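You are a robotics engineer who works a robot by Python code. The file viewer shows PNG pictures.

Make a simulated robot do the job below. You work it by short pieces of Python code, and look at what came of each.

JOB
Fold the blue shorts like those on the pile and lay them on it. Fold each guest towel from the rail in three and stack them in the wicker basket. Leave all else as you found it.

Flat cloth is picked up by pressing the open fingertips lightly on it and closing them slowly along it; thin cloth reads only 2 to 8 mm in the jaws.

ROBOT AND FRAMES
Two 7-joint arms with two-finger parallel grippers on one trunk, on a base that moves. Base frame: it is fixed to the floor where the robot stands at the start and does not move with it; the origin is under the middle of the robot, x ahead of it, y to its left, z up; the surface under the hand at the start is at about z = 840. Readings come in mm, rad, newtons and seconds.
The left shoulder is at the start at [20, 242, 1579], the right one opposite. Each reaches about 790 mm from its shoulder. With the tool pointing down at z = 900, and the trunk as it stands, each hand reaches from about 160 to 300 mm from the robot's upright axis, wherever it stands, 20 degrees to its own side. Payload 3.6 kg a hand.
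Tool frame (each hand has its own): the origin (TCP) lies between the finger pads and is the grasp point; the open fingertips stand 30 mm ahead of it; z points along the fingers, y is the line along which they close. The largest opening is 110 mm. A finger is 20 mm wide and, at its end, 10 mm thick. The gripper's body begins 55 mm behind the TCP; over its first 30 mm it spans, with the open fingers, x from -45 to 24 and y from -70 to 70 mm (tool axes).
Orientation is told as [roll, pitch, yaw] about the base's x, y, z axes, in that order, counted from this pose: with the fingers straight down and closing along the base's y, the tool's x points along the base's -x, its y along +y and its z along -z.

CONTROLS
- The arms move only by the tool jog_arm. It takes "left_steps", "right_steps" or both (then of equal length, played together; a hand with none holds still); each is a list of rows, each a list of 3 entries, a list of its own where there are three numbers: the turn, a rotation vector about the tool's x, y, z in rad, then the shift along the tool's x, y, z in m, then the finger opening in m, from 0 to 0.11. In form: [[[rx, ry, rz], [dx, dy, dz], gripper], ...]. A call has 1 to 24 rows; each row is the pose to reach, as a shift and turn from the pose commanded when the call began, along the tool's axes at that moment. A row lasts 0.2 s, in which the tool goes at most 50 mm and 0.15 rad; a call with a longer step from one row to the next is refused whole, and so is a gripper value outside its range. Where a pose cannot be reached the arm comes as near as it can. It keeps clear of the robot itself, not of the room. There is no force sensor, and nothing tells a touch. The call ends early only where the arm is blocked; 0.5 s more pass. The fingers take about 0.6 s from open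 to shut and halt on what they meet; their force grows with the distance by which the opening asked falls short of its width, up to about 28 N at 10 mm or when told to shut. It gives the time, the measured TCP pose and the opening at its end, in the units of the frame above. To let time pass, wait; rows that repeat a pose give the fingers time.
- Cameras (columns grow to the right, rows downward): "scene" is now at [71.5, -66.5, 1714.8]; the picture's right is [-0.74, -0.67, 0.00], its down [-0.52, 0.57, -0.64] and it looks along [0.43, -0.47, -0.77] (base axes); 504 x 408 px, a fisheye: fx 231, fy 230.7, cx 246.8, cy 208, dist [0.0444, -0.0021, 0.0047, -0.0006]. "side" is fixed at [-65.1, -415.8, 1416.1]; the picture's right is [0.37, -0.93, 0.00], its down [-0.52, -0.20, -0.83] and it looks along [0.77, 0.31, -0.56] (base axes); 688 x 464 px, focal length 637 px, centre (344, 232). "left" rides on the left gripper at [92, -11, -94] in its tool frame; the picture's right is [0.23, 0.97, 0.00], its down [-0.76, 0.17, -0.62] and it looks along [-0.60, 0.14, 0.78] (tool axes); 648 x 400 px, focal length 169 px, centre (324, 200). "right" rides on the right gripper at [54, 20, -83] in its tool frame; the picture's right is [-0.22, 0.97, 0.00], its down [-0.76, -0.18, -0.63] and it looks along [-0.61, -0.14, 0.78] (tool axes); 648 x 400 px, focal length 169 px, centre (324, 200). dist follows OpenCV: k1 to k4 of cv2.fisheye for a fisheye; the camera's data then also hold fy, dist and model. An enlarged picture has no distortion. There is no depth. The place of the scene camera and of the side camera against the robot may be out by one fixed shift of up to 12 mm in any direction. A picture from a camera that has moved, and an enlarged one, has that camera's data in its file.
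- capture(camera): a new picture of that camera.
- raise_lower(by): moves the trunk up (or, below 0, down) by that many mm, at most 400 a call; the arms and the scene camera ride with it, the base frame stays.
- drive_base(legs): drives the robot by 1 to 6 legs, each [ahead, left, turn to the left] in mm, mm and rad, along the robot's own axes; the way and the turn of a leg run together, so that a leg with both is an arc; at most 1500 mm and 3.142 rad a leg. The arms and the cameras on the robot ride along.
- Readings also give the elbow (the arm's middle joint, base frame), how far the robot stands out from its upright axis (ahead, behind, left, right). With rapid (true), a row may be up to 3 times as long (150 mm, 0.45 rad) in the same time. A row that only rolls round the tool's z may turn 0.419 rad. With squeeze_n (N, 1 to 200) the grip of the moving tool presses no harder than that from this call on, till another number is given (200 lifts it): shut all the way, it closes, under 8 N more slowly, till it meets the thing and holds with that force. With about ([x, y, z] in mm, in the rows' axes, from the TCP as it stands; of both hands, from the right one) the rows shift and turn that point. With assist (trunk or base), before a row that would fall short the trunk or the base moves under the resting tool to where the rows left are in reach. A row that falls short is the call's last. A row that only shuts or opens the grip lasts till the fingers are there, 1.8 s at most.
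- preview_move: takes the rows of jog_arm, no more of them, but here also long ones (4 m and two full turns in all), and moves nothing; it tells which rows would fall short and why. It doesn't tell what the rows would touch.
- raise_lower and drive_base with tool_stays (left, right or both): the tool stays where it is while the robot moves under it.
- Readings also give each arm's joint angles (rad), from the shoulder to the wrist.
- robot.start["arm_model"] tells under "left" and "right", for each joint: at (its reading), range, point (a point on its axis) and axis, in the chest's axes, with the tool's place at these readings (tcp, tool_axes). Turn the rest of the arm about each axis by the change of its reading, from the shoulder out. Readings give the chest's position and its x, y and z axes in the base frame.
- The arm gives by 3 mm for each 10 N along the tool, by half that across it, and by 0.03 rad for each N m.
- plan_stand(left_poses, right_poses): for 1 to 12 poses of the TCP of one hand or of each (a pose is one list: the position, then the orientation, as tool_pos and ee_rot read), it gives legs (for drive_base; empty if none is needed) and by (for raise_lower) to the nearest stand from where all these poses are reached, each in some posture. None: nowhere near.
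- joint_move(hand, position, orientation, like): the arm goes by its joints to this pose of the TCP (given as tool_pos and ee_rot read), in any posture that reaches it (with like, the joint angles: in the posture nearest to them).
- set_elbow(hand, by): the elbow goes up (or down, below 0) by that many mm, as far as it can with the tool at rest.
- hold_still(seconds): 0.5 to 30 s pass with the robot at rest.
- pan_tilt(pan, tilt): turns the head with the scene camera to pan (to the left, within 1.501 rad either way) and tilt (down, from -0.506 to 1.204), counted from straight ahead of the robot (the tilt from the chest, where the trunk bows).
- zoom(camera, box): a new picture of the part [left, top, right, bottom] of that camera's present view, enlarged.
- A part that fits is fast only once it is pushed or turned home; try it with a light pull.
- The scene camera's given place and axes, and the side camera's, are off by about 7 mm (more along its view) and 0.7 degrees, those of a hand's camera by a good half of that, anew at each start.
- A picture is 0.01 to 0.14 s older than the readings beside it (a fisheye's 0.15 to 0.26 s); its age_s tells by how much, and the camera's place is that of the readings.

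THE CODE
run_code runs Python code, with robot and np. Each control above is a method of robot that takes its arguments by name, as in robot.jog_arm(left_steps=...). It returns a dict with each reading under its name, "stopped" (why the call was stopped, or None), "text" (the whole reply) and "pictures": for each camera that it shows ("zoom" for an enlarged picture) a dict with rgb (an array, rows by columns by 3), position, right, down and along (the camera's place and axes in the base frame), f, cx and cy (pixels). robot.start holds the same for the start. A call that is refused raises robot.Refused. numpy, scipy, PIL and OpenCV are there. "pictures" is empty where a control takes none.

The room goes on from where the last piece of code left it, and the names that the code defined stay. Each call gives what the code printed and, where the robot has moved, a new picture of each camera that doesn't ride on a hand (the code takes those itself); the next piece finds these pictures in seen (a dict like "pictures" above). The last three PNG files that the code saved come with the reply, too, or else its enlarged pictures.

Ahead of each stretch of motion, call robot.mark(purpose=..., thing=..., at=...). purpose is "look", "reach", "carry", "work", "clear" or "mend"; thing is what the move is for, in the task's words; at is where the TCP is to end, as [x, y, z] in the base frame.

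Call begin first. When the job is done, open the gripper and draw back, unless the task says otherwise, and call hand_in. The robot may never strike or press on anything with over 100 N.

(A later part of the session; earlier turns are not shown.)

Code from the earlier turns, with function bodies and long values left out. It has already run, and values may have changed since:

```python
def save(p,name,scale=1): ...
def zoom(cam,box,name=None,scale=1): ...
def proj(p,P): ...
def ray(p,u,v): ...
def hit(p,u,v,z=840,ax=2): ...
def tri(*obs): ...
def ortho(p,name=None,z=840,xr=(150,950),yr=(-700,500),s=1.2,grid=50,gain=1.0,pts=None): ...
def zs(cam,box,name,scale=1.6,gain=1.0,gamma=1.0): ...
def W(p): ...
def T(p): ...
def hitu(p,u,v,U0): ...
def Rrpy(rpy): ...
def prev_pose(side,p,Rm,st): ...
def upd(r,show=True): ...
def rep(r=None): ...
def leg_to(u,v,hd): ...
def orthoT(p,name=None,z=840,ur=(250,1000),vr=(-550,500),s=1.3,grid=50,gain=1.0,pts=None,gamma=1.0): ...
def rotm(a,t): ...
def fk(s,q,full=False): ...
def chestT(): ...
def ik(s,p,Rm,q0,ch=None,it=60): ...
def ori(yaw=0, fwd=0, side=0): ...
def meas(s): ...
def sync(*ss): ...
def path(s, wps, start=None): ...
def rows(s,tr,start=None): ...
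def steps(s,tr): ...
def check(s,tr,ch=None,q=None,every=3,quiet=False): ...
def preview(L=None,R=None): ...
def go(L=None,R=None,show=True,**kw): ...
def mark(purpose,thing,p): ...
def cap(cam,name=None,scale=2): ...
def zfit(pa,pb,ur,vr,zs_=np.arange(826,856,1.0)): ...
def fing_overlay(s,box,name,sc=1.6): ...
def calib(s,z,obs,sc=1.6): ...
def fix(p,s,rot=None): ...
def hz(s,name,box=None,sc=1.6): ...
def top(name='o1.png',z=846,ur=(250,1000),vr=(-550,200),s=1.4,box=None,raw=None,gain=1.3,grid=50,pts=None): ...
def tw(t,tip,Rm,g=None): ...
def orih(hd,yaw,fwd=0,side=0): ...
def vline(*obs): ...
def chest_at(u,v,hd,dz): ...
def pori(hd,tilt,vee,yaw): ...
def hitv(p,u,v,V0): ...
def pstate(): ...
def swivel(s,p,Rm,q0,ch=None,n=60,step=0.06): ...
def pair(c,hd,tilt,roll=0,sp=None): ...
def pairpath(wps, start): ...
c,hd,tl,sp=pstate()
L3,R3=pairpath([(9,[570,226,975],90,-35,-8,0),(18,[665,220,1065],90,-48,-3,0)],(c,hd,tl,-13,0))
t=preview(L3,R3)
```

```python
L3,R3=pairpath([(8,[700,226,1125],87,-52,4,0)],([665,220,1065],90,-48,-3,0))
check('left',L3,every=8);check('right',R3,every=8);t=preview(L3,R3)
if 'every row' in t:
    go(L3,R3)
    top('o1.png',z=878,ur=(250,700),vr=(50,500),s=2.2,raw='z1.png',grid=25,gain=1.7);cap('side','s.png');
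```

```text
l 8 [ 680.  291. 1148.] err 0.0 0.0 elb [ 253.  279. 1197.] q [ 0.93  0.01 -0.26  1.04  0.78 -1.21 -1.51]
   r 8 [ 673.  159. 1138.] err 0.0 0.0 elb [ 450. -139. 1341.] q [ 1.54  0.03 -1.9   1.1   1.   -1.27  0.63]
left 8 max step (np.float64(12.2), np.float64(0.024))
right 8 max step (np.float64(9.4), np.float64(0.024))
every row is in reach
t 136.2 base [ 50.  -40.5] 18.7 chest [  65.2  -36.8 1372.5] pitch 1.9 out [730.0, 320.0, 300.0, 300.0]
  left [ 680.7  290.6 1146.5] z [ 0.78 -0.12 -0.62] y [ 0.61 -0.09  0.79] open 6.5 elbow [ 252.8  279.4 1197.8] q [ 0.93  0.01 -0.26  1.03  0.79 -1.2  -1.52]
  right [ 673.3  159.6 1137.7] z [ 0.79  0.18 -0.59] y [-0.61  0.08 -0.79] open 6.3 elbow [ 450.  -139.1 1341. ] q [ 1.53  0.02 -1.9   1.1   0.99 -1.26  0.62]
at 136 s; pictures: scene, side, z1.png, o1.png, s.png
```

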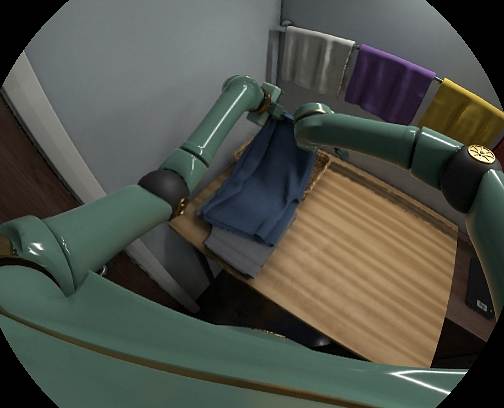

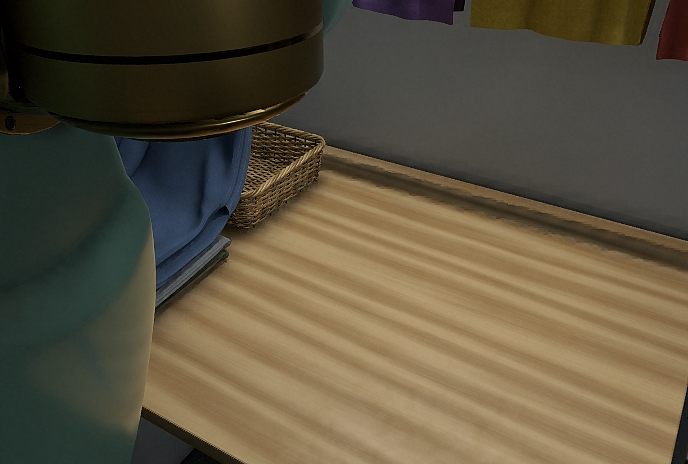

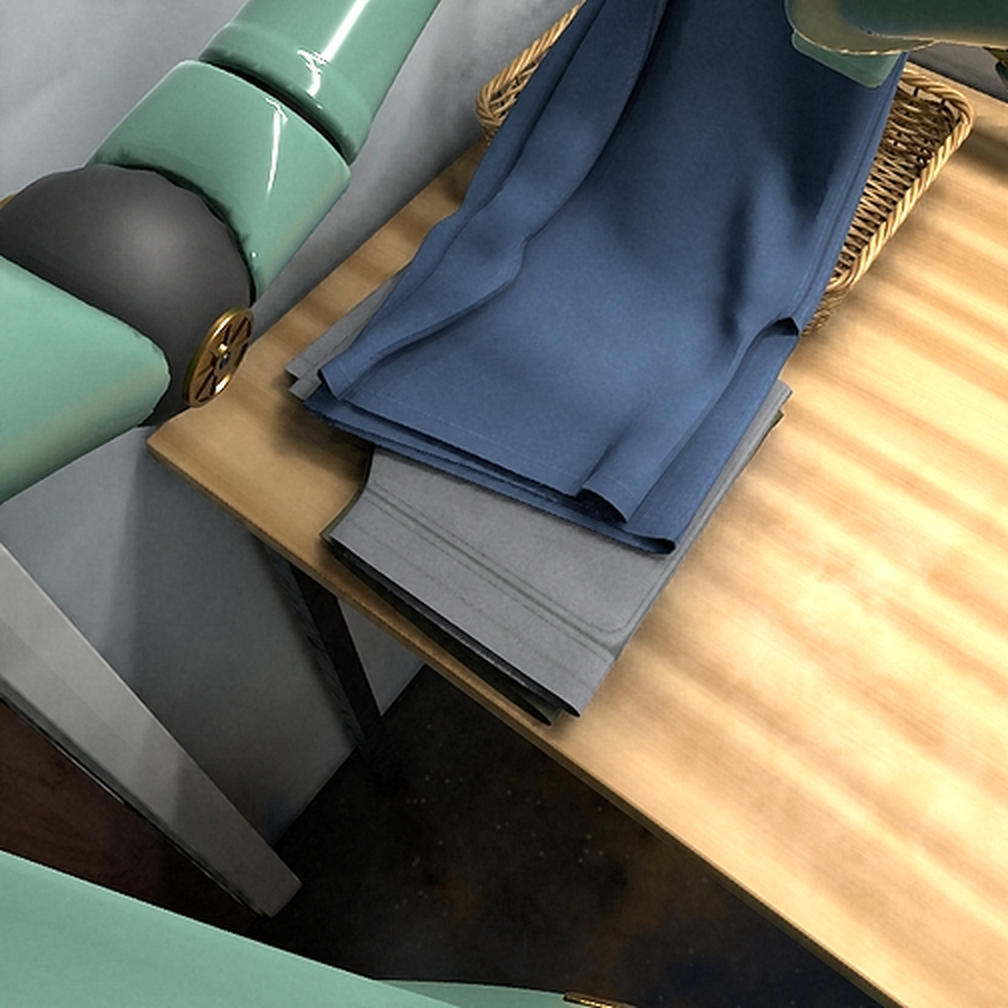

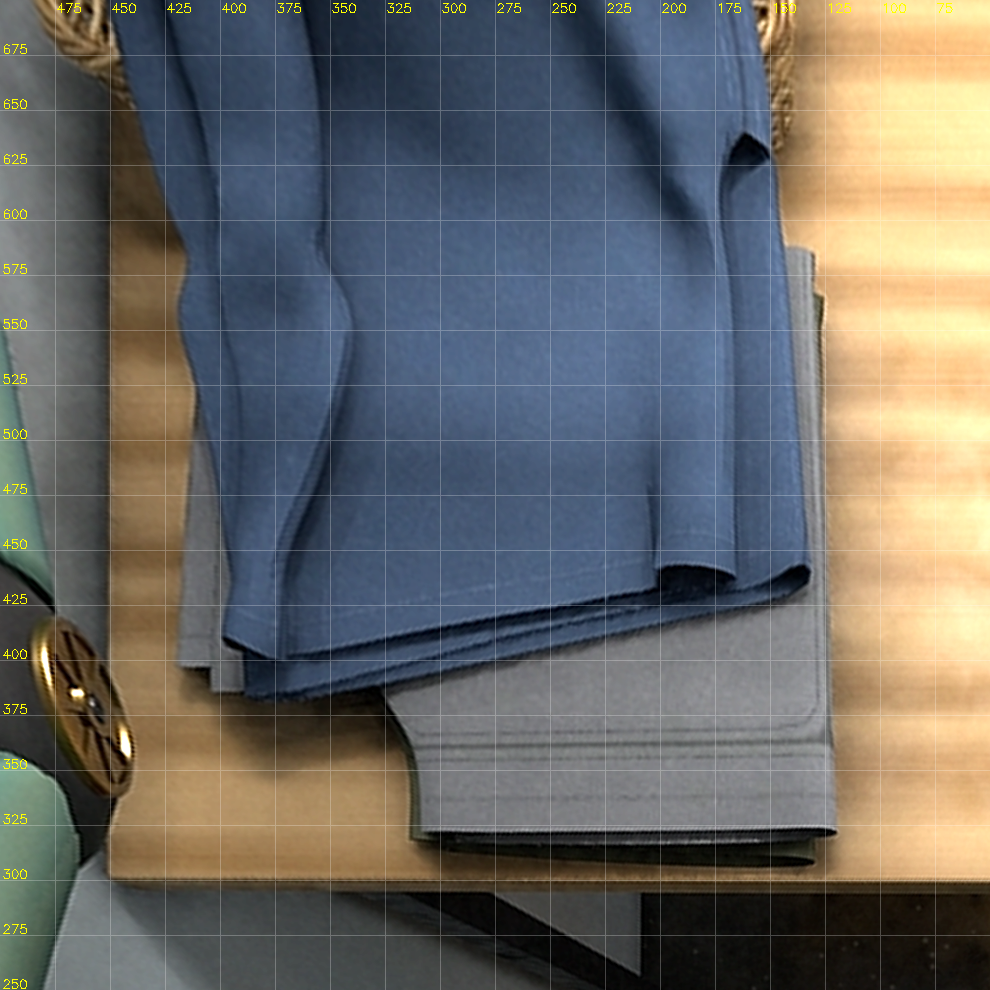

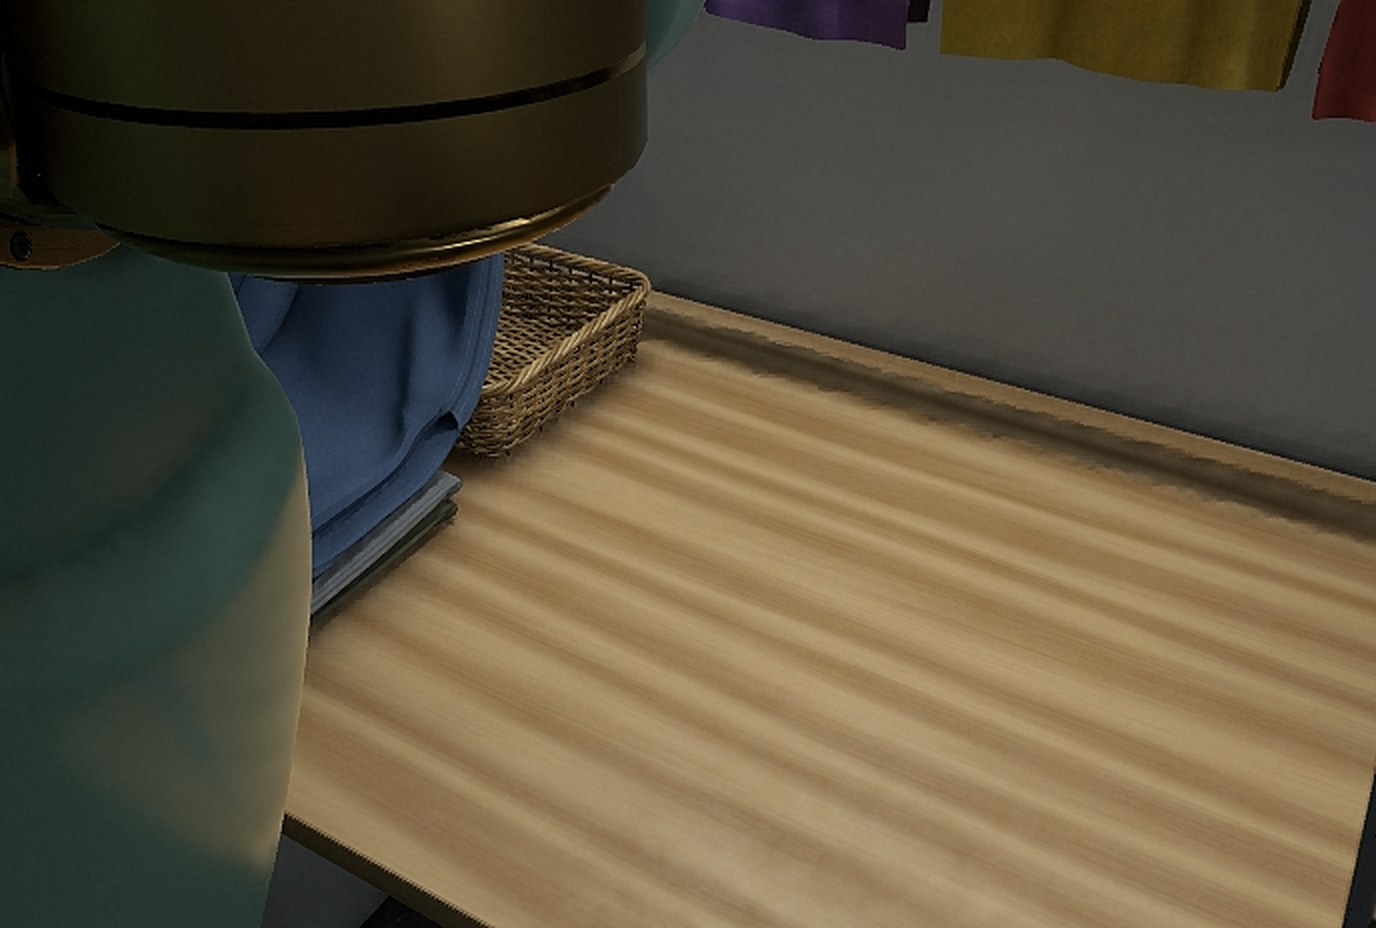

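```python
L3,R3=pairpath([(8,[680,172,1118],76,-50,4,0)],([700,226,1125],87,-52,4,0))
t=preview(L3,R3)
if 'every row' in t:
    mark('work','blue shorts',[660,172,1135])
    go(L3,R3)
    top('o1.png',z=878,ur=(250,700),vr=(50,500),s=2.2,raw='z1.png',grid=25,gain=1.7);cap('side','s.png');
```

```text
left 8 max step (np.float64(8.4), np.float64(0.031))
right 8 max step (np.float64(9.3), np.float64(0.031))
every row is in reach
t 138.4 base [ 50.  -40.5] 18.7 chest [  65.2  -36.8 1372.6] pitch 1.9 out [710.0, 320.0, 300.0, 320.0]
  left [ 674.2  238.8 1141.1] z [ 0.72 -0.25 -0.65] y [ 0.61 -0.21  0.76] open 6.5 elbow [ 255.5  267.7 1197.9] q [ 0.92 -0.02 -0.3   1.04  0.92 -1.29 -1.61]
  right [ 641.5  111.2 1131.3] z [ 0.79  0.03 -0.62] y [-0.61  0.21 -0.77] open 6.3 elbow [ 459.5 -165.9 1345.1] q [ 1.55  0.12 -1.9   1.34  1.12 -1.58  0.95]
at 139 s; pictures: scene, side, z1.png, o1.png, s.png
```

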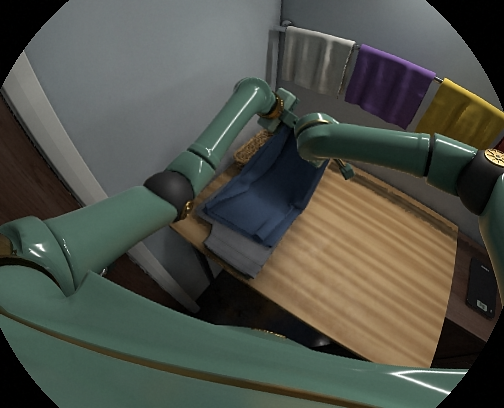

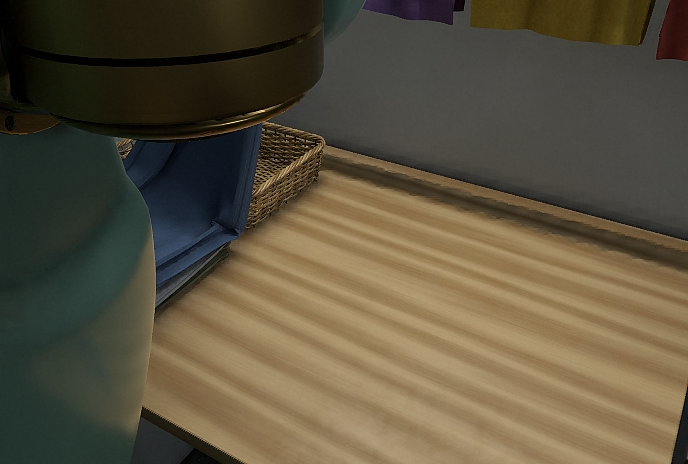

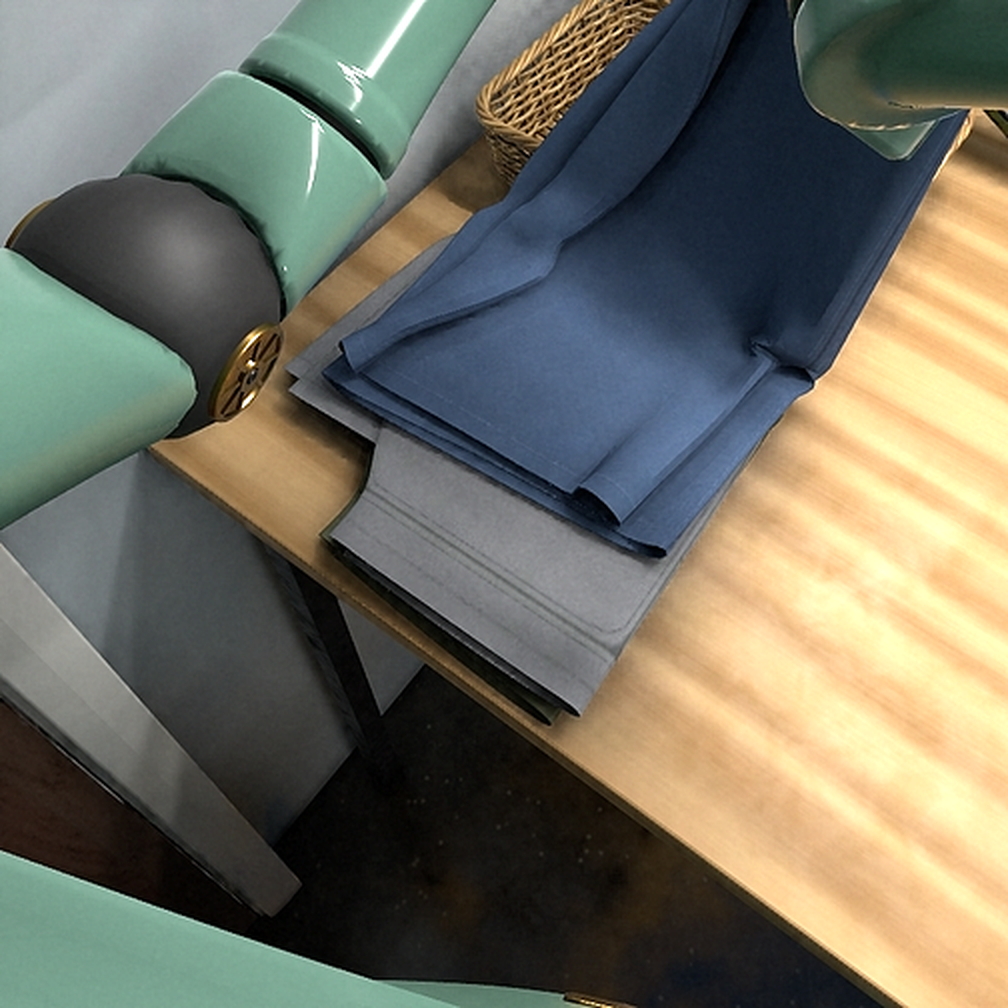

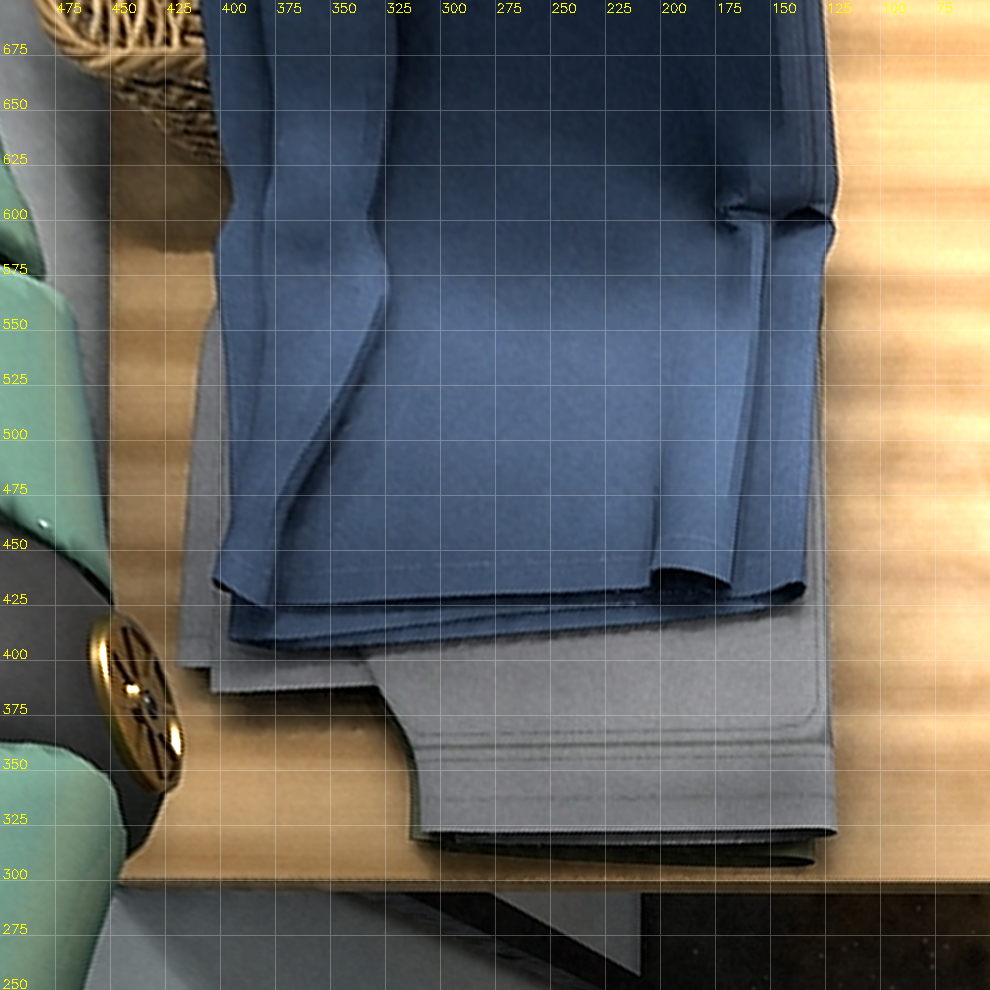

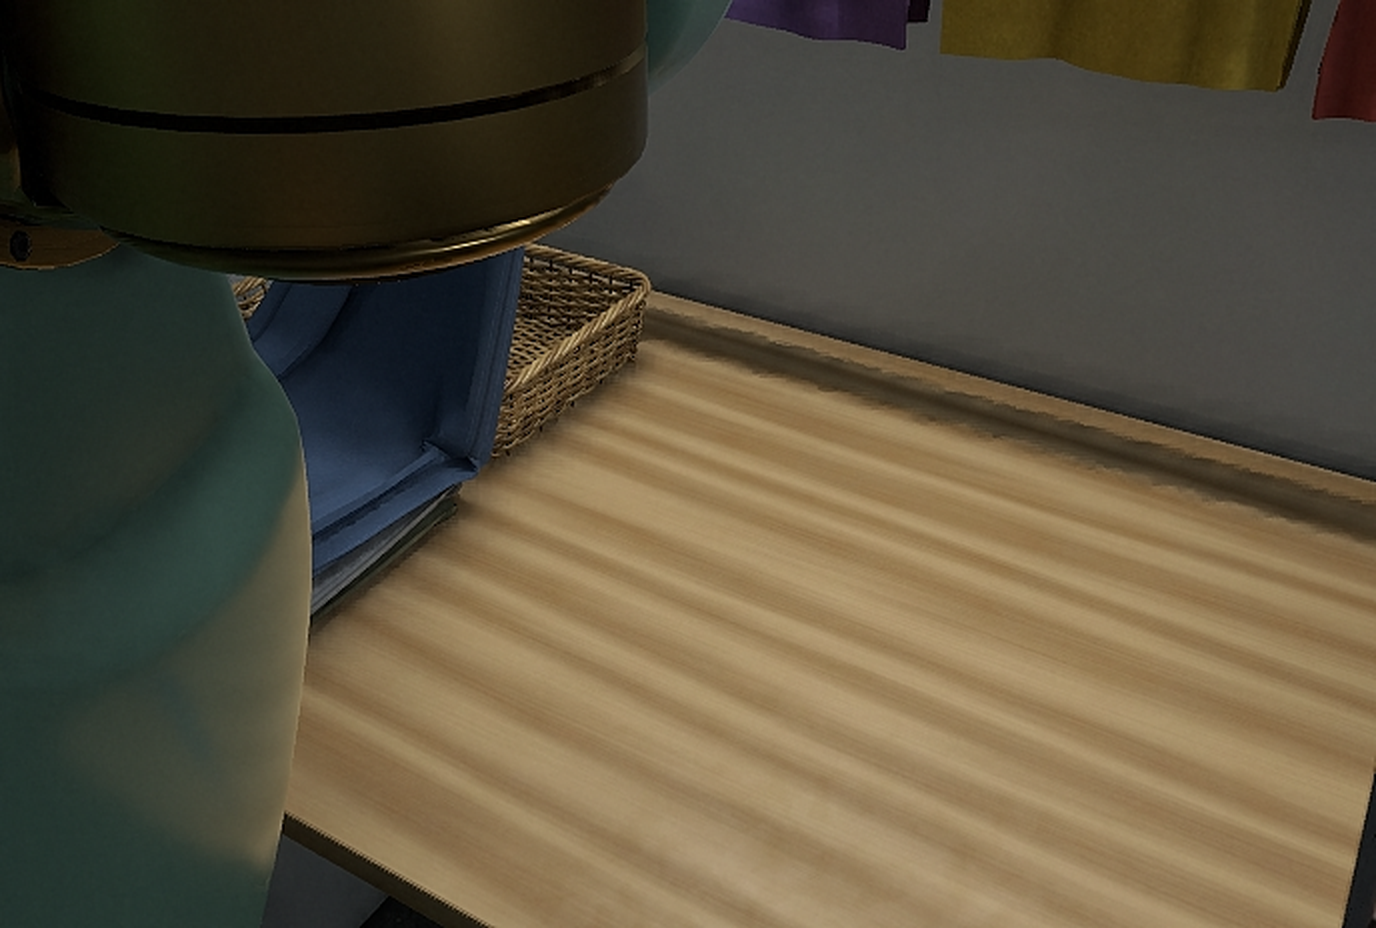

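```python
L3,R3=pairpath([(6,[595,200,1100],85,-52,1,0),(12,[490,215,1055],90,-55,0,0),(17,[418,210,965],92,-55,0,0),(21,[396,198,908],92,-55,0,0)],([680,172,1118],76,-50,4,0))
check('left',L3,every=4);check('right',R3,every=7);t=preview(L3,R3)
```

```text
l 4 [ 615.  258. 1129.] err 0.0 0.0 elb [ 203.  275. 1142.] q [ 0.69  0.05 -0.25  1.42  0.89 -1.41 -1.43]
   l 8 [ 540.  273. 1108.] err 0.0 0.0 elb [ 131.  275. 1096.] q [ 0.42  0.12 -0.19  1.76  0.87 -1.44 -1.33]
   l 12 [ 466.  280. 1072.] err 0.0 0.0 elb [  46.  268. 1069.] q [ 0.14  0.18 -0.13  1.99  0.83 -1.33 -1.37]
   l 16 [ 401.  276. 1000.] err 0.0 0.0 elb [ -36.  248. 1066.] q [-0.14  0.21 -0.11  2.02  0.74 -1.04 -1.53]
   l 20 [372. 265. 934.] err 0.0 0.0 elb [ -68.  240. 1070.] q [-0.25  0.22 -0.14  1.88  0.7  -0.76 -1.71]
   l 21 [369. 263. 925.] err 0.1 0.0 elb [ -70.  238. 1071.] q [-0.25  0.21 -0.15  1.86  0.7  -0.72 -1.73]
   r 7 [ 551.  138. 1112.] err 0.0 0.0 elb [ 453. -149. 1334.] q [ 1.52  0.06 -1.94  1.57  1.1  -1.76  1.08]
   r 14 [ 434.  147. 1040.] err 0.0 0.0 elb [ 419. -113. 1268.] q [ 1.3  -0.09 -2.05  1.66  1.04 -2.05  1.38]
   r 21 [374. 130. 925.] err 0.1 0.0 elb [ 363. -112. 1182.] q [ 0.98 -0.16 -2.18  1.43  0.77 -1.99  1.43]
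left 21 max step (np.float64(26.0), np.float64(0.034))
right 21 max step (np.float64(25.3), np.float64(0.034))
every row is in reach
at 139 s; pictures: scene, side
```

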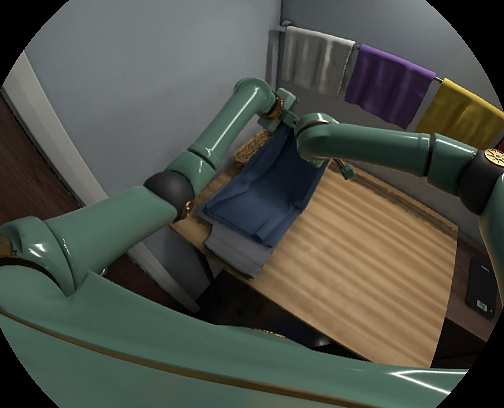

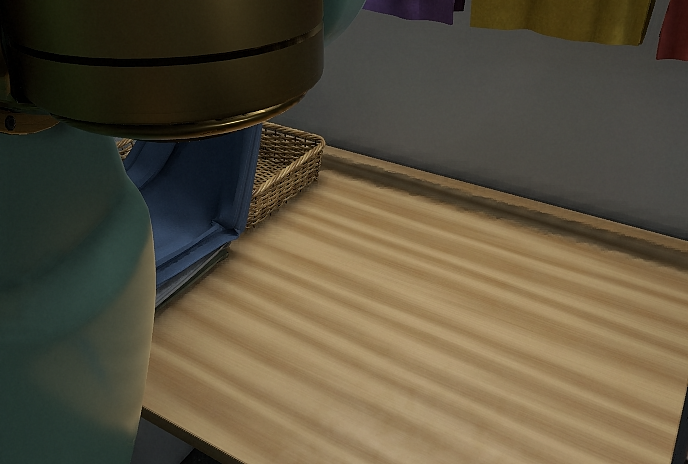

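```python
mark('work','blue shorts',[371,198,925])
L3,R3=pairpath([(6,[595,200,1100],85,-52,1,0),(12,[490,218,1055],90,-55,0,0),(16,[430,218,985],92,-55,0,0)],([680,172,1118],76,-50,4,0))
go(L3,R3)
top(None,z=900,ur=(250,700),vr=(50,500),raw='z1.png',gain=1.7);cap('left','l.png');cap('right','r.png');
```

```text
t 142.3 base [ 50.  -40.5] 18.7 chest [  64.9  -37.3 1371. ] pitch 1.9 out [470.0, 320.0, 360.0, 300.0]
  left [ 403.8  282.3 1001.7] z [ 0.81 -0.09 -0.57] y [0.58 0.02 0.82] open 6.5 elbow [ -32.5  250.2 1064. ] q [-0.12  0.21 -0.09  2.01  0.76 -1.06 -1.54]
  right [ 407.9  150.5 1001.1] z [ 0.8   0.2  -0.57] y [-0.58 -0.02 -0.82] open 6.3 elbow [ 399.5 -103.6 1236.9] q [ 1.2  -0.14 -2.09  1.58  0.97 -2.04  1.4 ]
at 142 s; pictures: scene, side, z1.png, l.png, r.png
```

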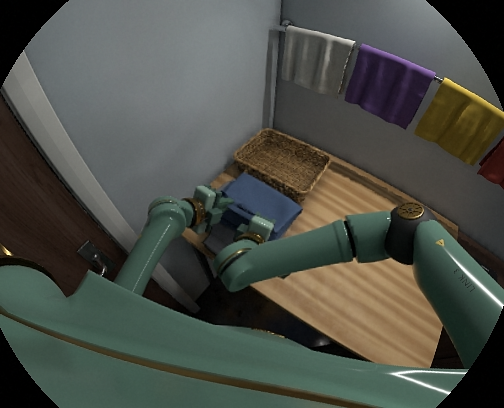

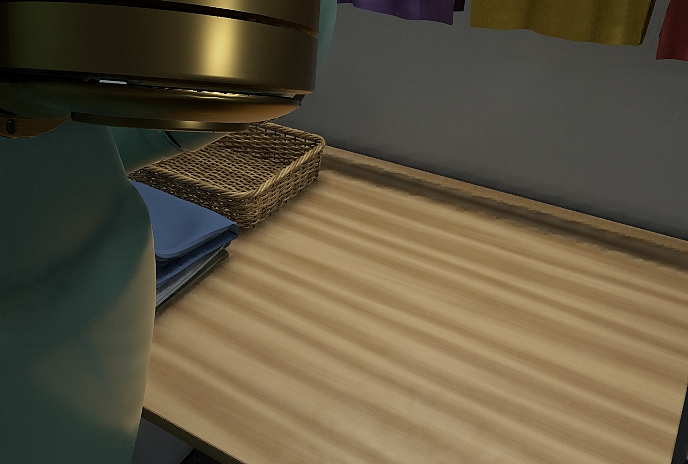

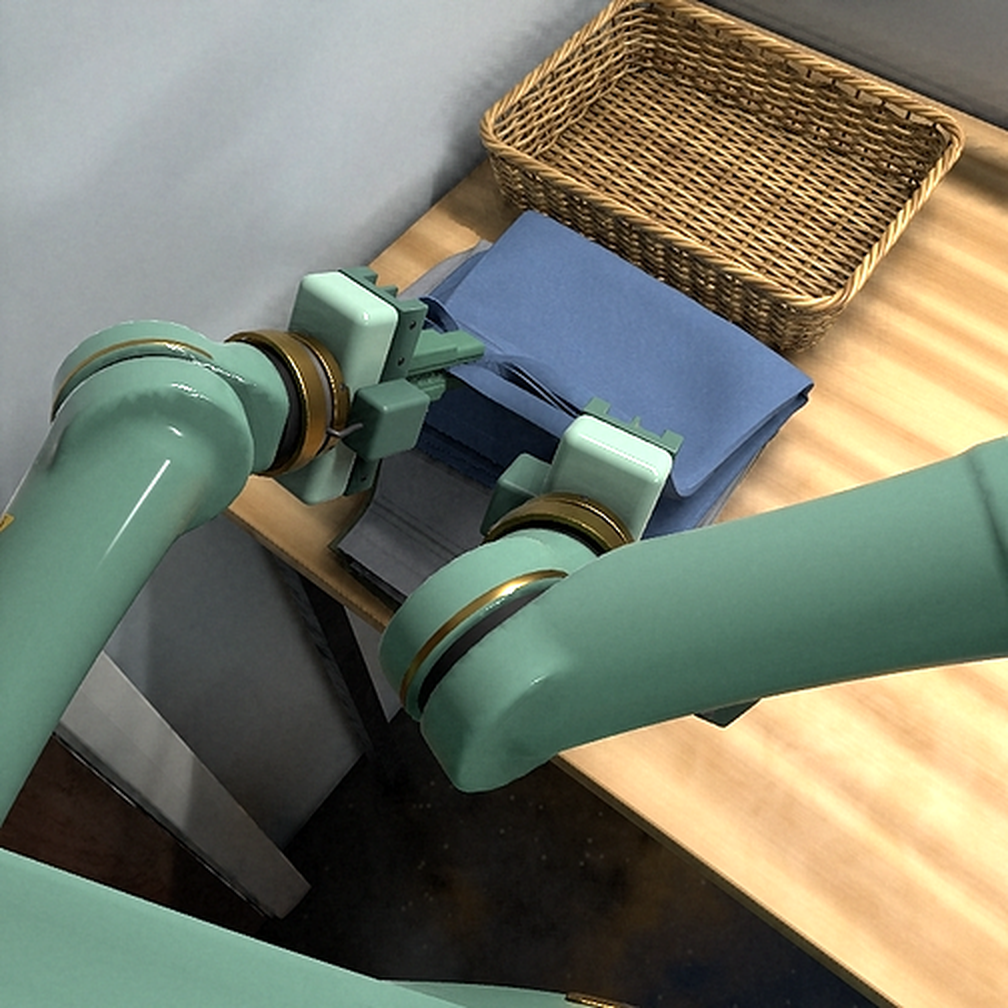

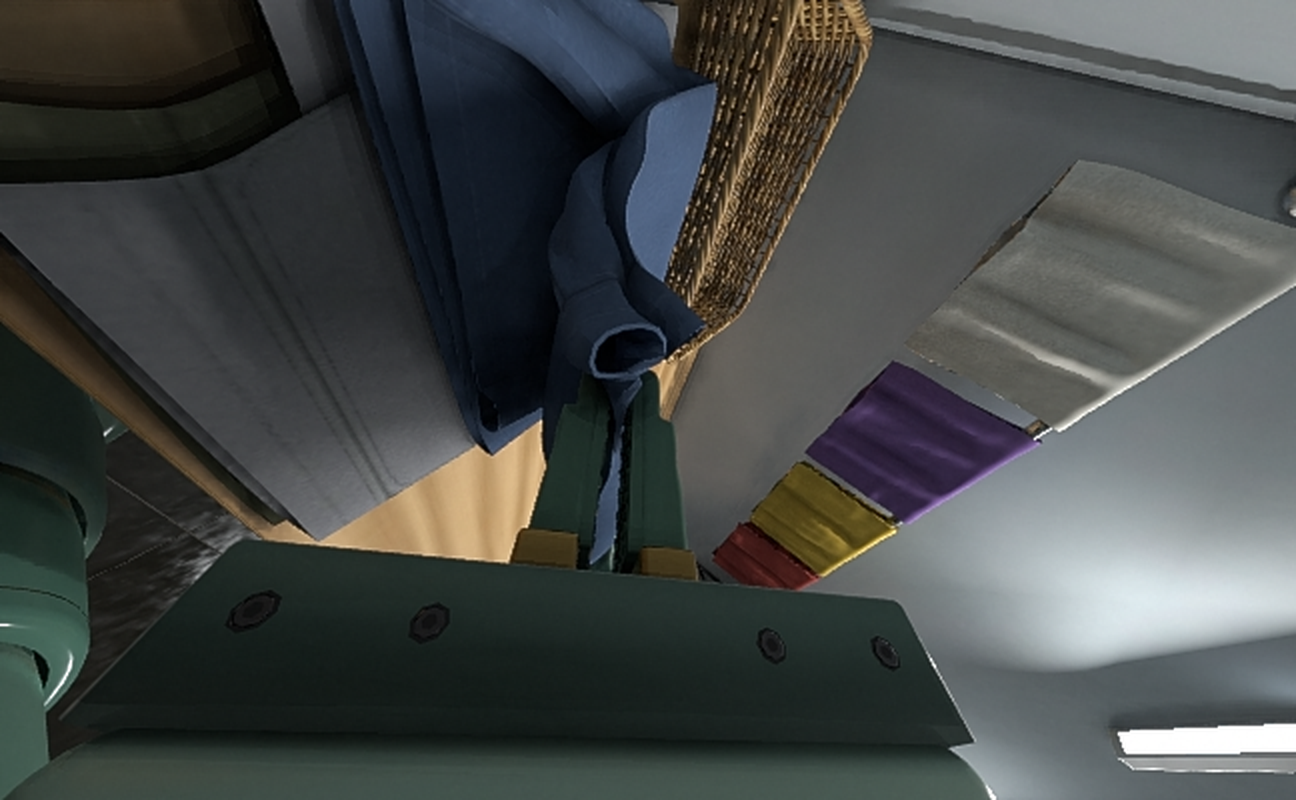

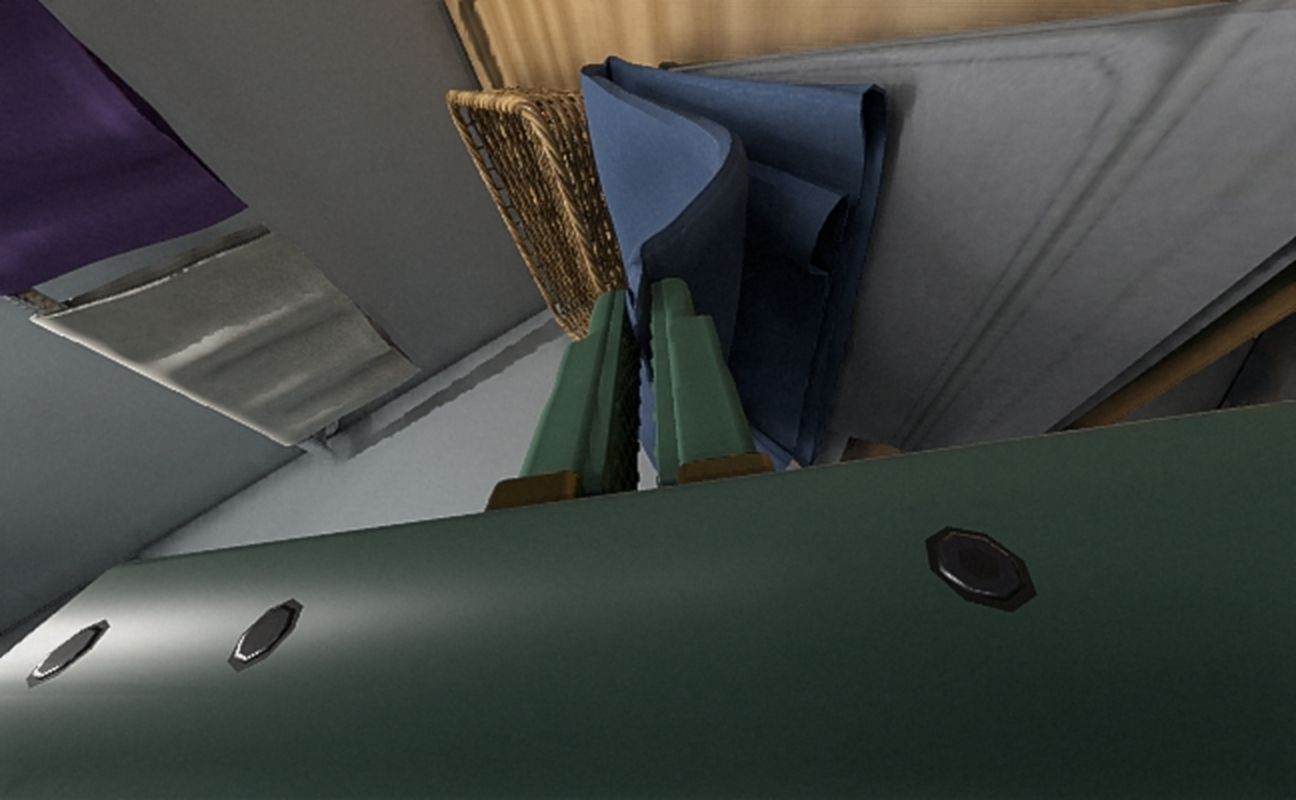

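```python
L3,R3=pairpath([(3,[408,211,950],92,-55,0,0),(8,[388,200,908],92,-55,0,0)],([430,218,985],92,-55,0,0))
go(L3,R3)
top('o1.png',z=895,ur=(250,700),vr=(50,500),s=2.2,raw='z1.png',grid=25,gain=1.7);cap('right','r.png');
```

```text
t 144.4 base [ 50.  -40.5] 18.7 chest [  64.8  -37.2 1371.3] pitch 1.9 out [420.0, 320.0, 360.0, 300.0]
  left [361.7 264.9 924.6] z [ 0.81 -0.09 -0.57] y [0.58 0.02 0.82] open 6.5 elbow [ -76.5  234.6 1070.9] q [-0.27  0.21 -0.13  1.88  0.71 -0.73 -1.75]
  right [366.9 132.  924.2] z [ 0.8   0.2  -0.57] y [-0.57 -0.02 -0.82] open 6.3 elbow [ 357.2 -116.8 1171.9] q [ 0.94 -0.15 -2.14  1.43  0.74 -2.02  1.4 ]
at 144 s; pictures: scene, side, z1.png, o1.png, r.png
```

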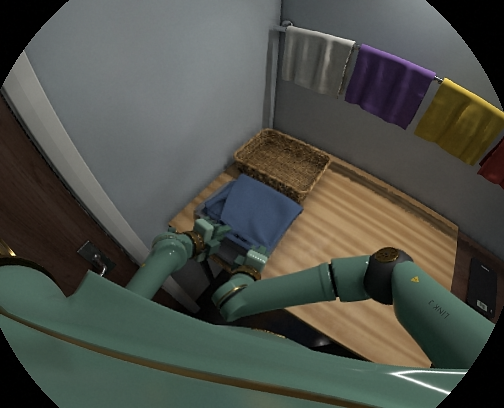

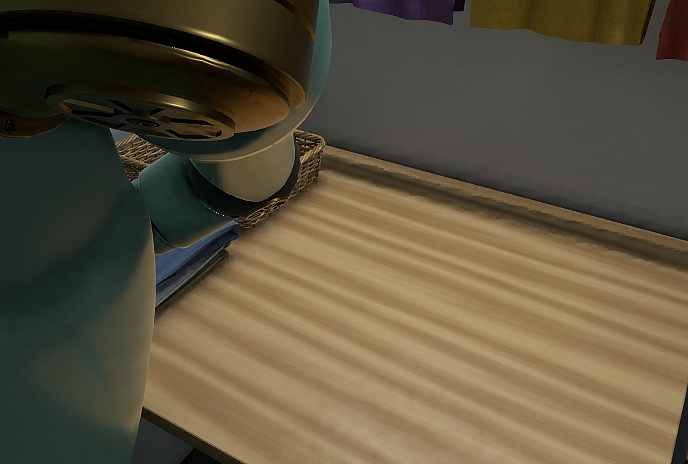

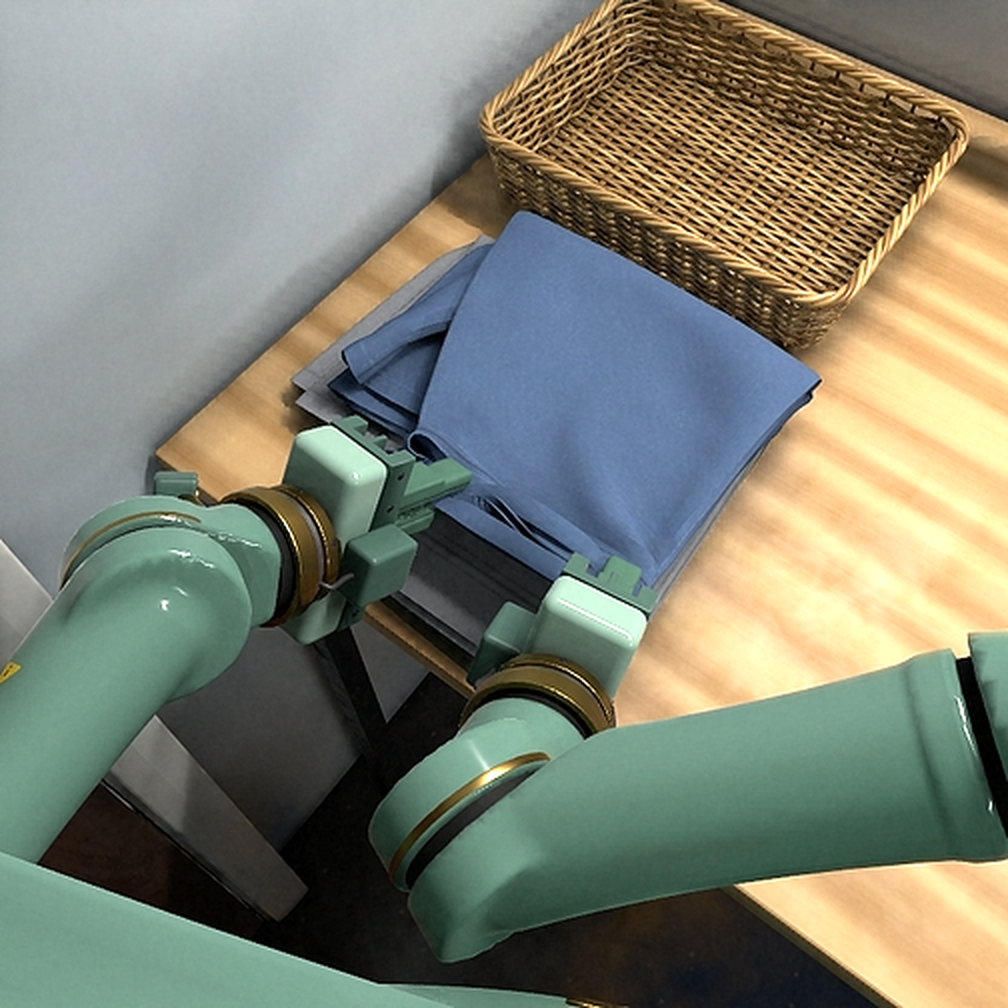

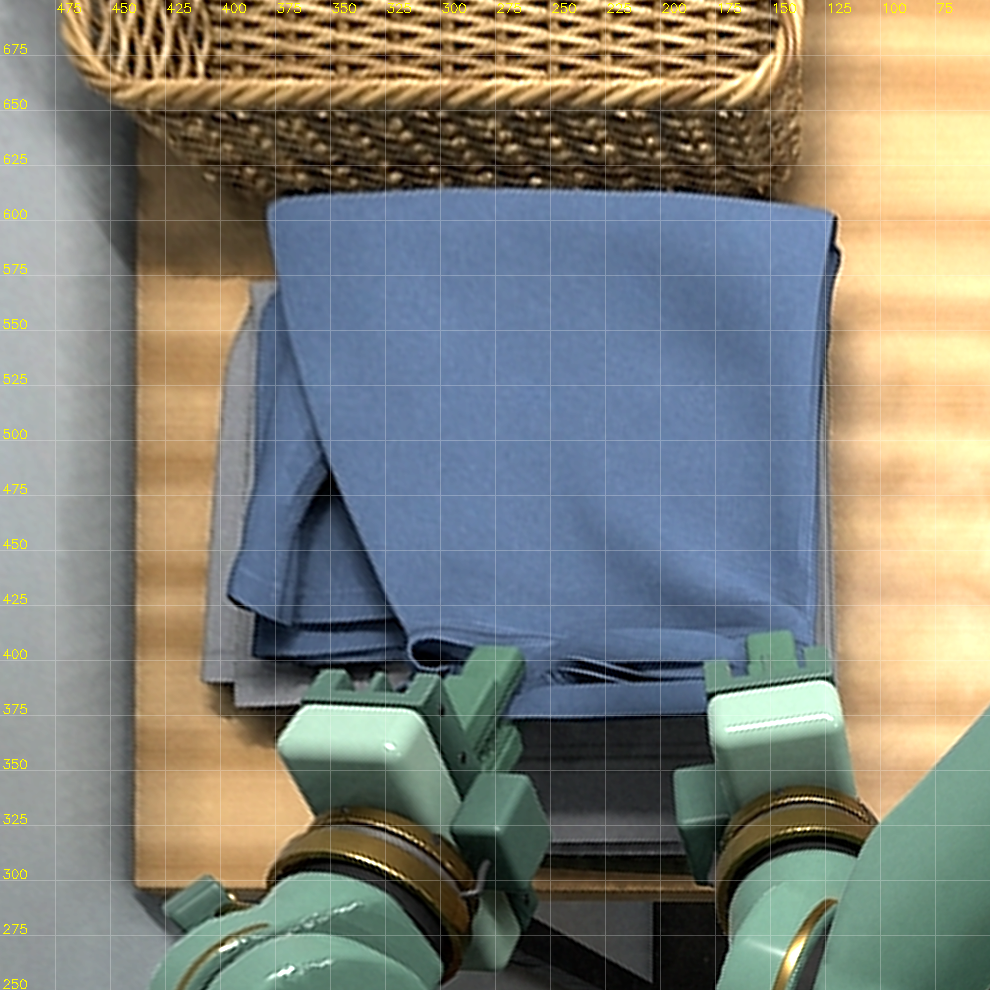

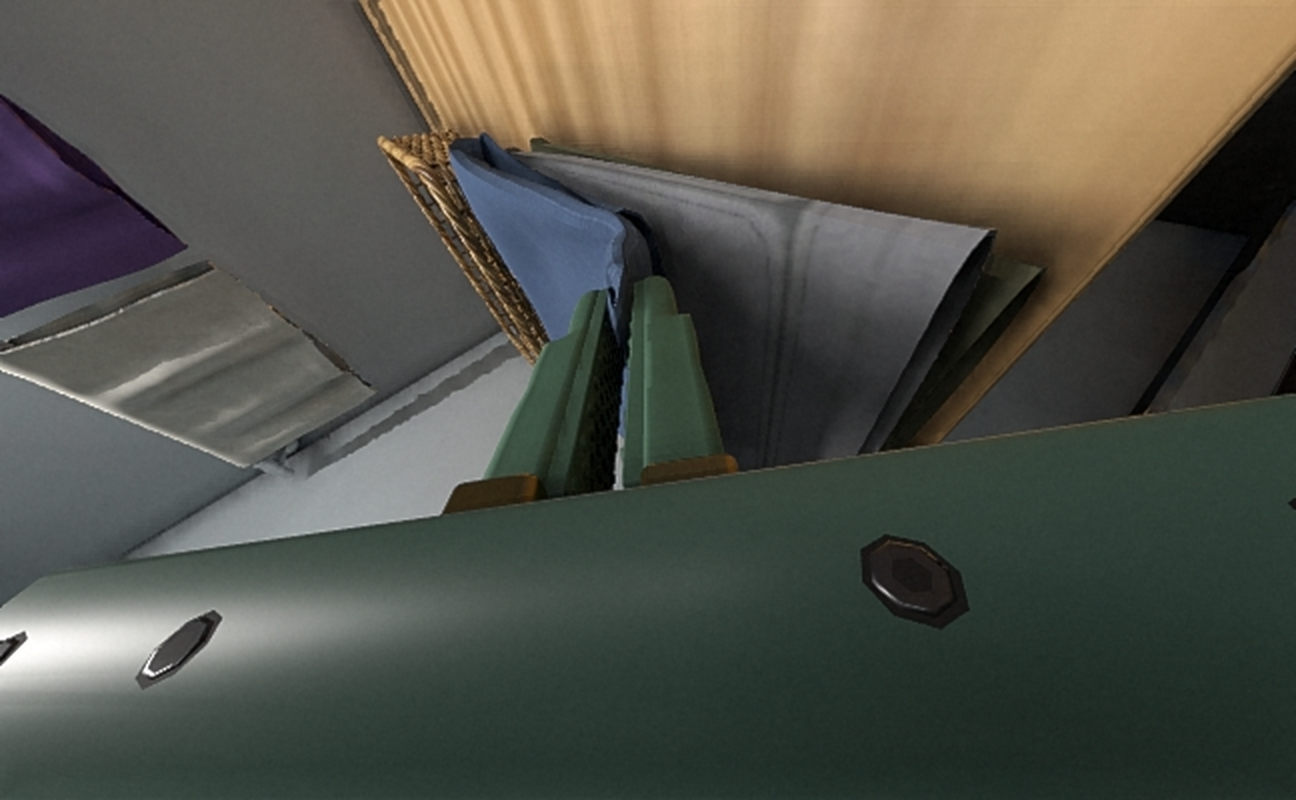

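```python
L3,R3=pairpath([(3,[387,200,908],92,-48,0,18),(9,[388,200,905],92,-8,0,36)],([388,200,908],92,-55,0,6))
check('left',L3,every=9);t=preview(L3,R3)
if 'every row' in t:
    mark('clear','blue shorts',[310,200,960])
    go(L3,R3)
    hz('left','z1.png');hz('right','z2.png');
```

```text
l 9 [382. 265. 934.] err 0.0 0.0 elb [  77.  224. 1067.] q [ 0.19  0.01 -0.1   1.71  0.94 -2.17 -0.97]
left 9 max step (np.float64(4.2), np.float64(0.141))
right 9 max step (np.float64(4.1), np.float64(0.141))
every row is in reach
t 146.6 base [ 50.  -40.5] 18.7 chest [  65.2  -37.1 1371.8] pitch 1.9 out [460.0, 320.0, 300.0, 300.0]
  left [382.1 265.4 934.1] z [ 0.14 -0.12 -0.98] y [0.99 0.04 0.14] open 35.5 elbow [  77.8  220.7 1067.9] q [ 0.19  0.   -0.09  1.7   0.92 -2.17 -0.99]
  right [386.9 132.9 933.3] z [ 0.13  0.18 -0.97] y [-0.99 -0.03 -0.14] open 36.4 elbow [ 420.7 -165.1 1222.1] q [ 1.13  0.07 -1.85  1.49  1.27 -1.33  0.73]
at 147 s; pictures: scene, side, z1.png, z2.png
```

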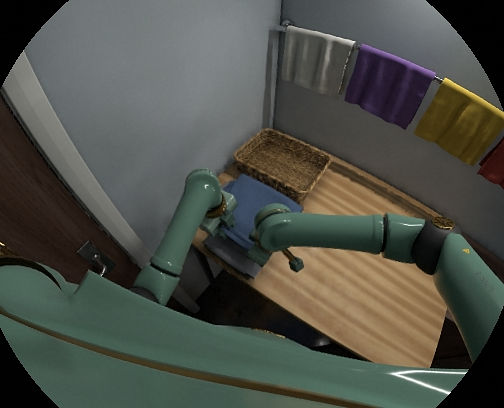

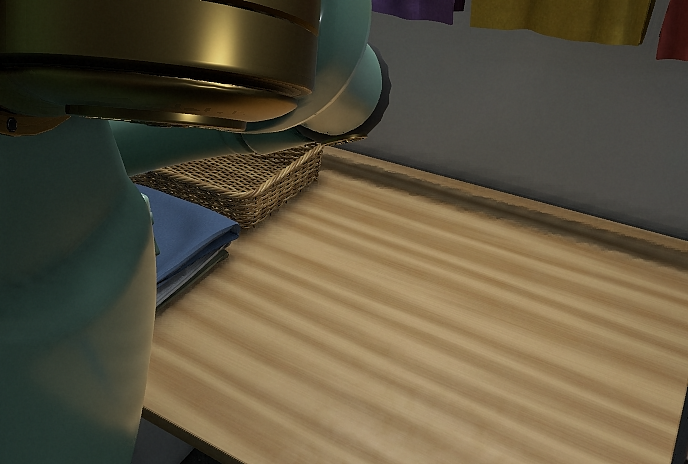

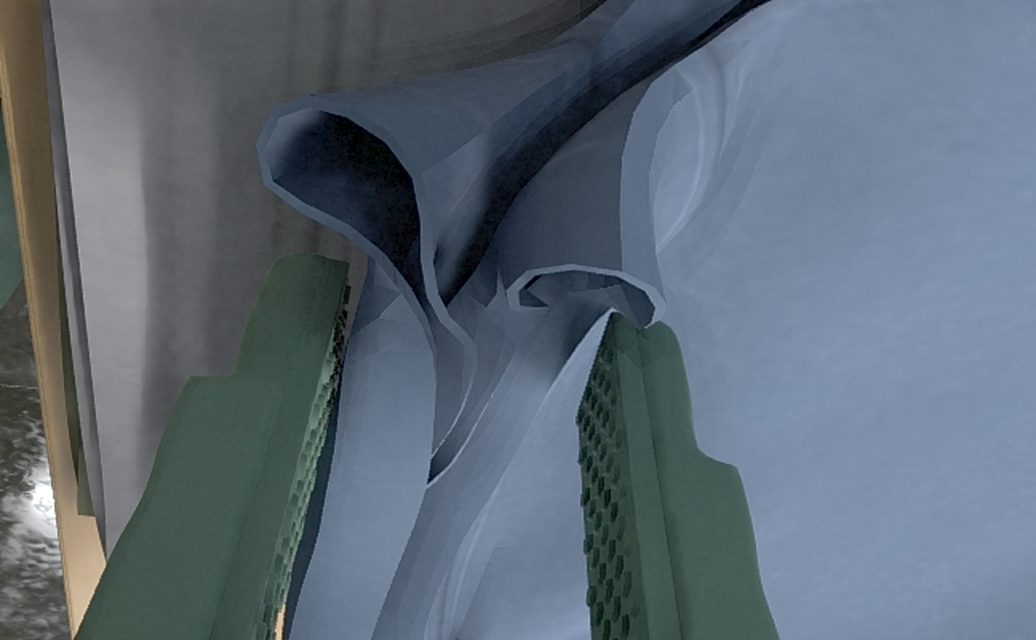

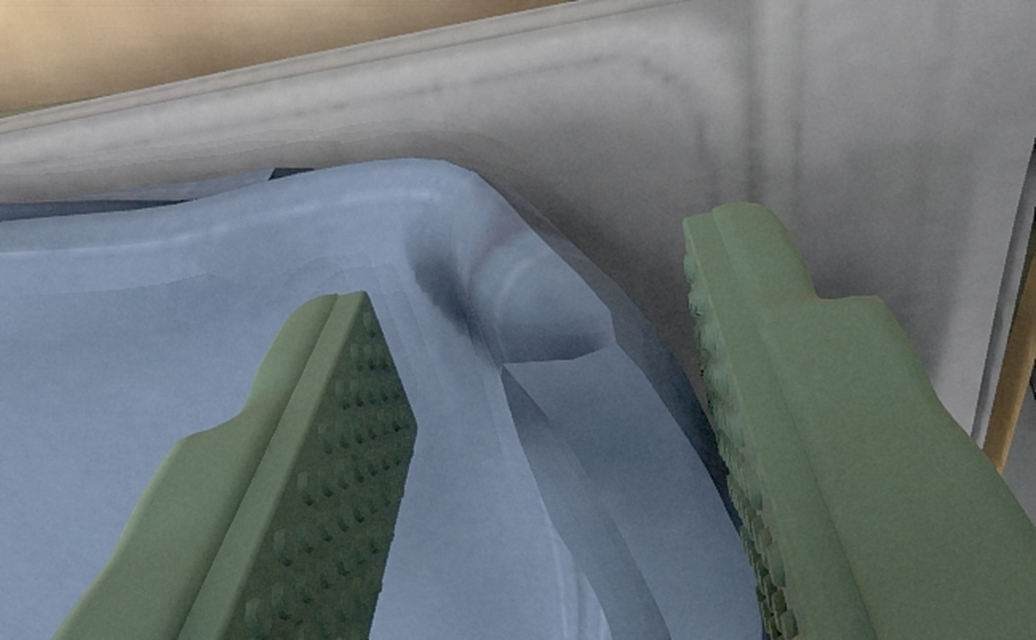

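```python
L3,R3=pairpath([(4,[360,202,897],92,-6,0,36),(9,[305,204,886],92,-4,0,36),(14,[285,200,950],92,-10,0,36)],([388,200,905],92,-8,0,36))
L3=[(p+np.array([0,14*min(1,(i+1)/6),0]),Rm,g) for i,(p,Rm,g) in enumerate(L3)]
check('left',L3,every=7);t=preview(L3,R3)
if 'every row' in t:
    go(L3,R3)
    cap('left','l.png');cap('right','r.png');top(None,z=895,ur=(250,700),vr=(50,500),raw='z1.png',gain=1.7);
```

```text
l 7 [320. 283. 919.] err 0.2 0.0 elb [  31.  222. 1060.] q [ 0.04  0.05 -0.03  1.82  0.99 -2.24 -1.  ]
   l 14 [278. 279. 979.] err 0.0 0.0 elb [ -12.  216. 1059.] q [-0.09  0.07  0.03  2.17  1.21 -2.46 -0.84]
left 14 max step (np.float64(17.7), np.float64(0.028))
right 14 max step (np.float64(17.7), np.float64(0.028))
every row is in reach
t 149.8 base [ 50.  -40.5] 18.7 chest [  64.9  -37.2 1371.4] pitch 1.9 out [380.0, 320.0, 350.0, 300.0]
  left [277.6 279.7 978.8] z [ 0.18 -0.11 -0.98] y [0.98 0.04 0.17] open 35.5 elbow [  -3.2  195.1 1058.1] q [-0.09 -0.    0.07  2.17  1.17 -2.49 -0.89]
  right [282.3 133.  978.6] z [ 0.17  0.18 -0.97] y [-0.98 -0.03 -0.18] open 36.4 elbow [ 411.4 -132.2 1231.1] q [ 1.17 -0.04 -1.9   1.78  1.3  -1.62  1.19]
at 150 s; pictures: scene, side, l.png, r.png, z1.png
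```

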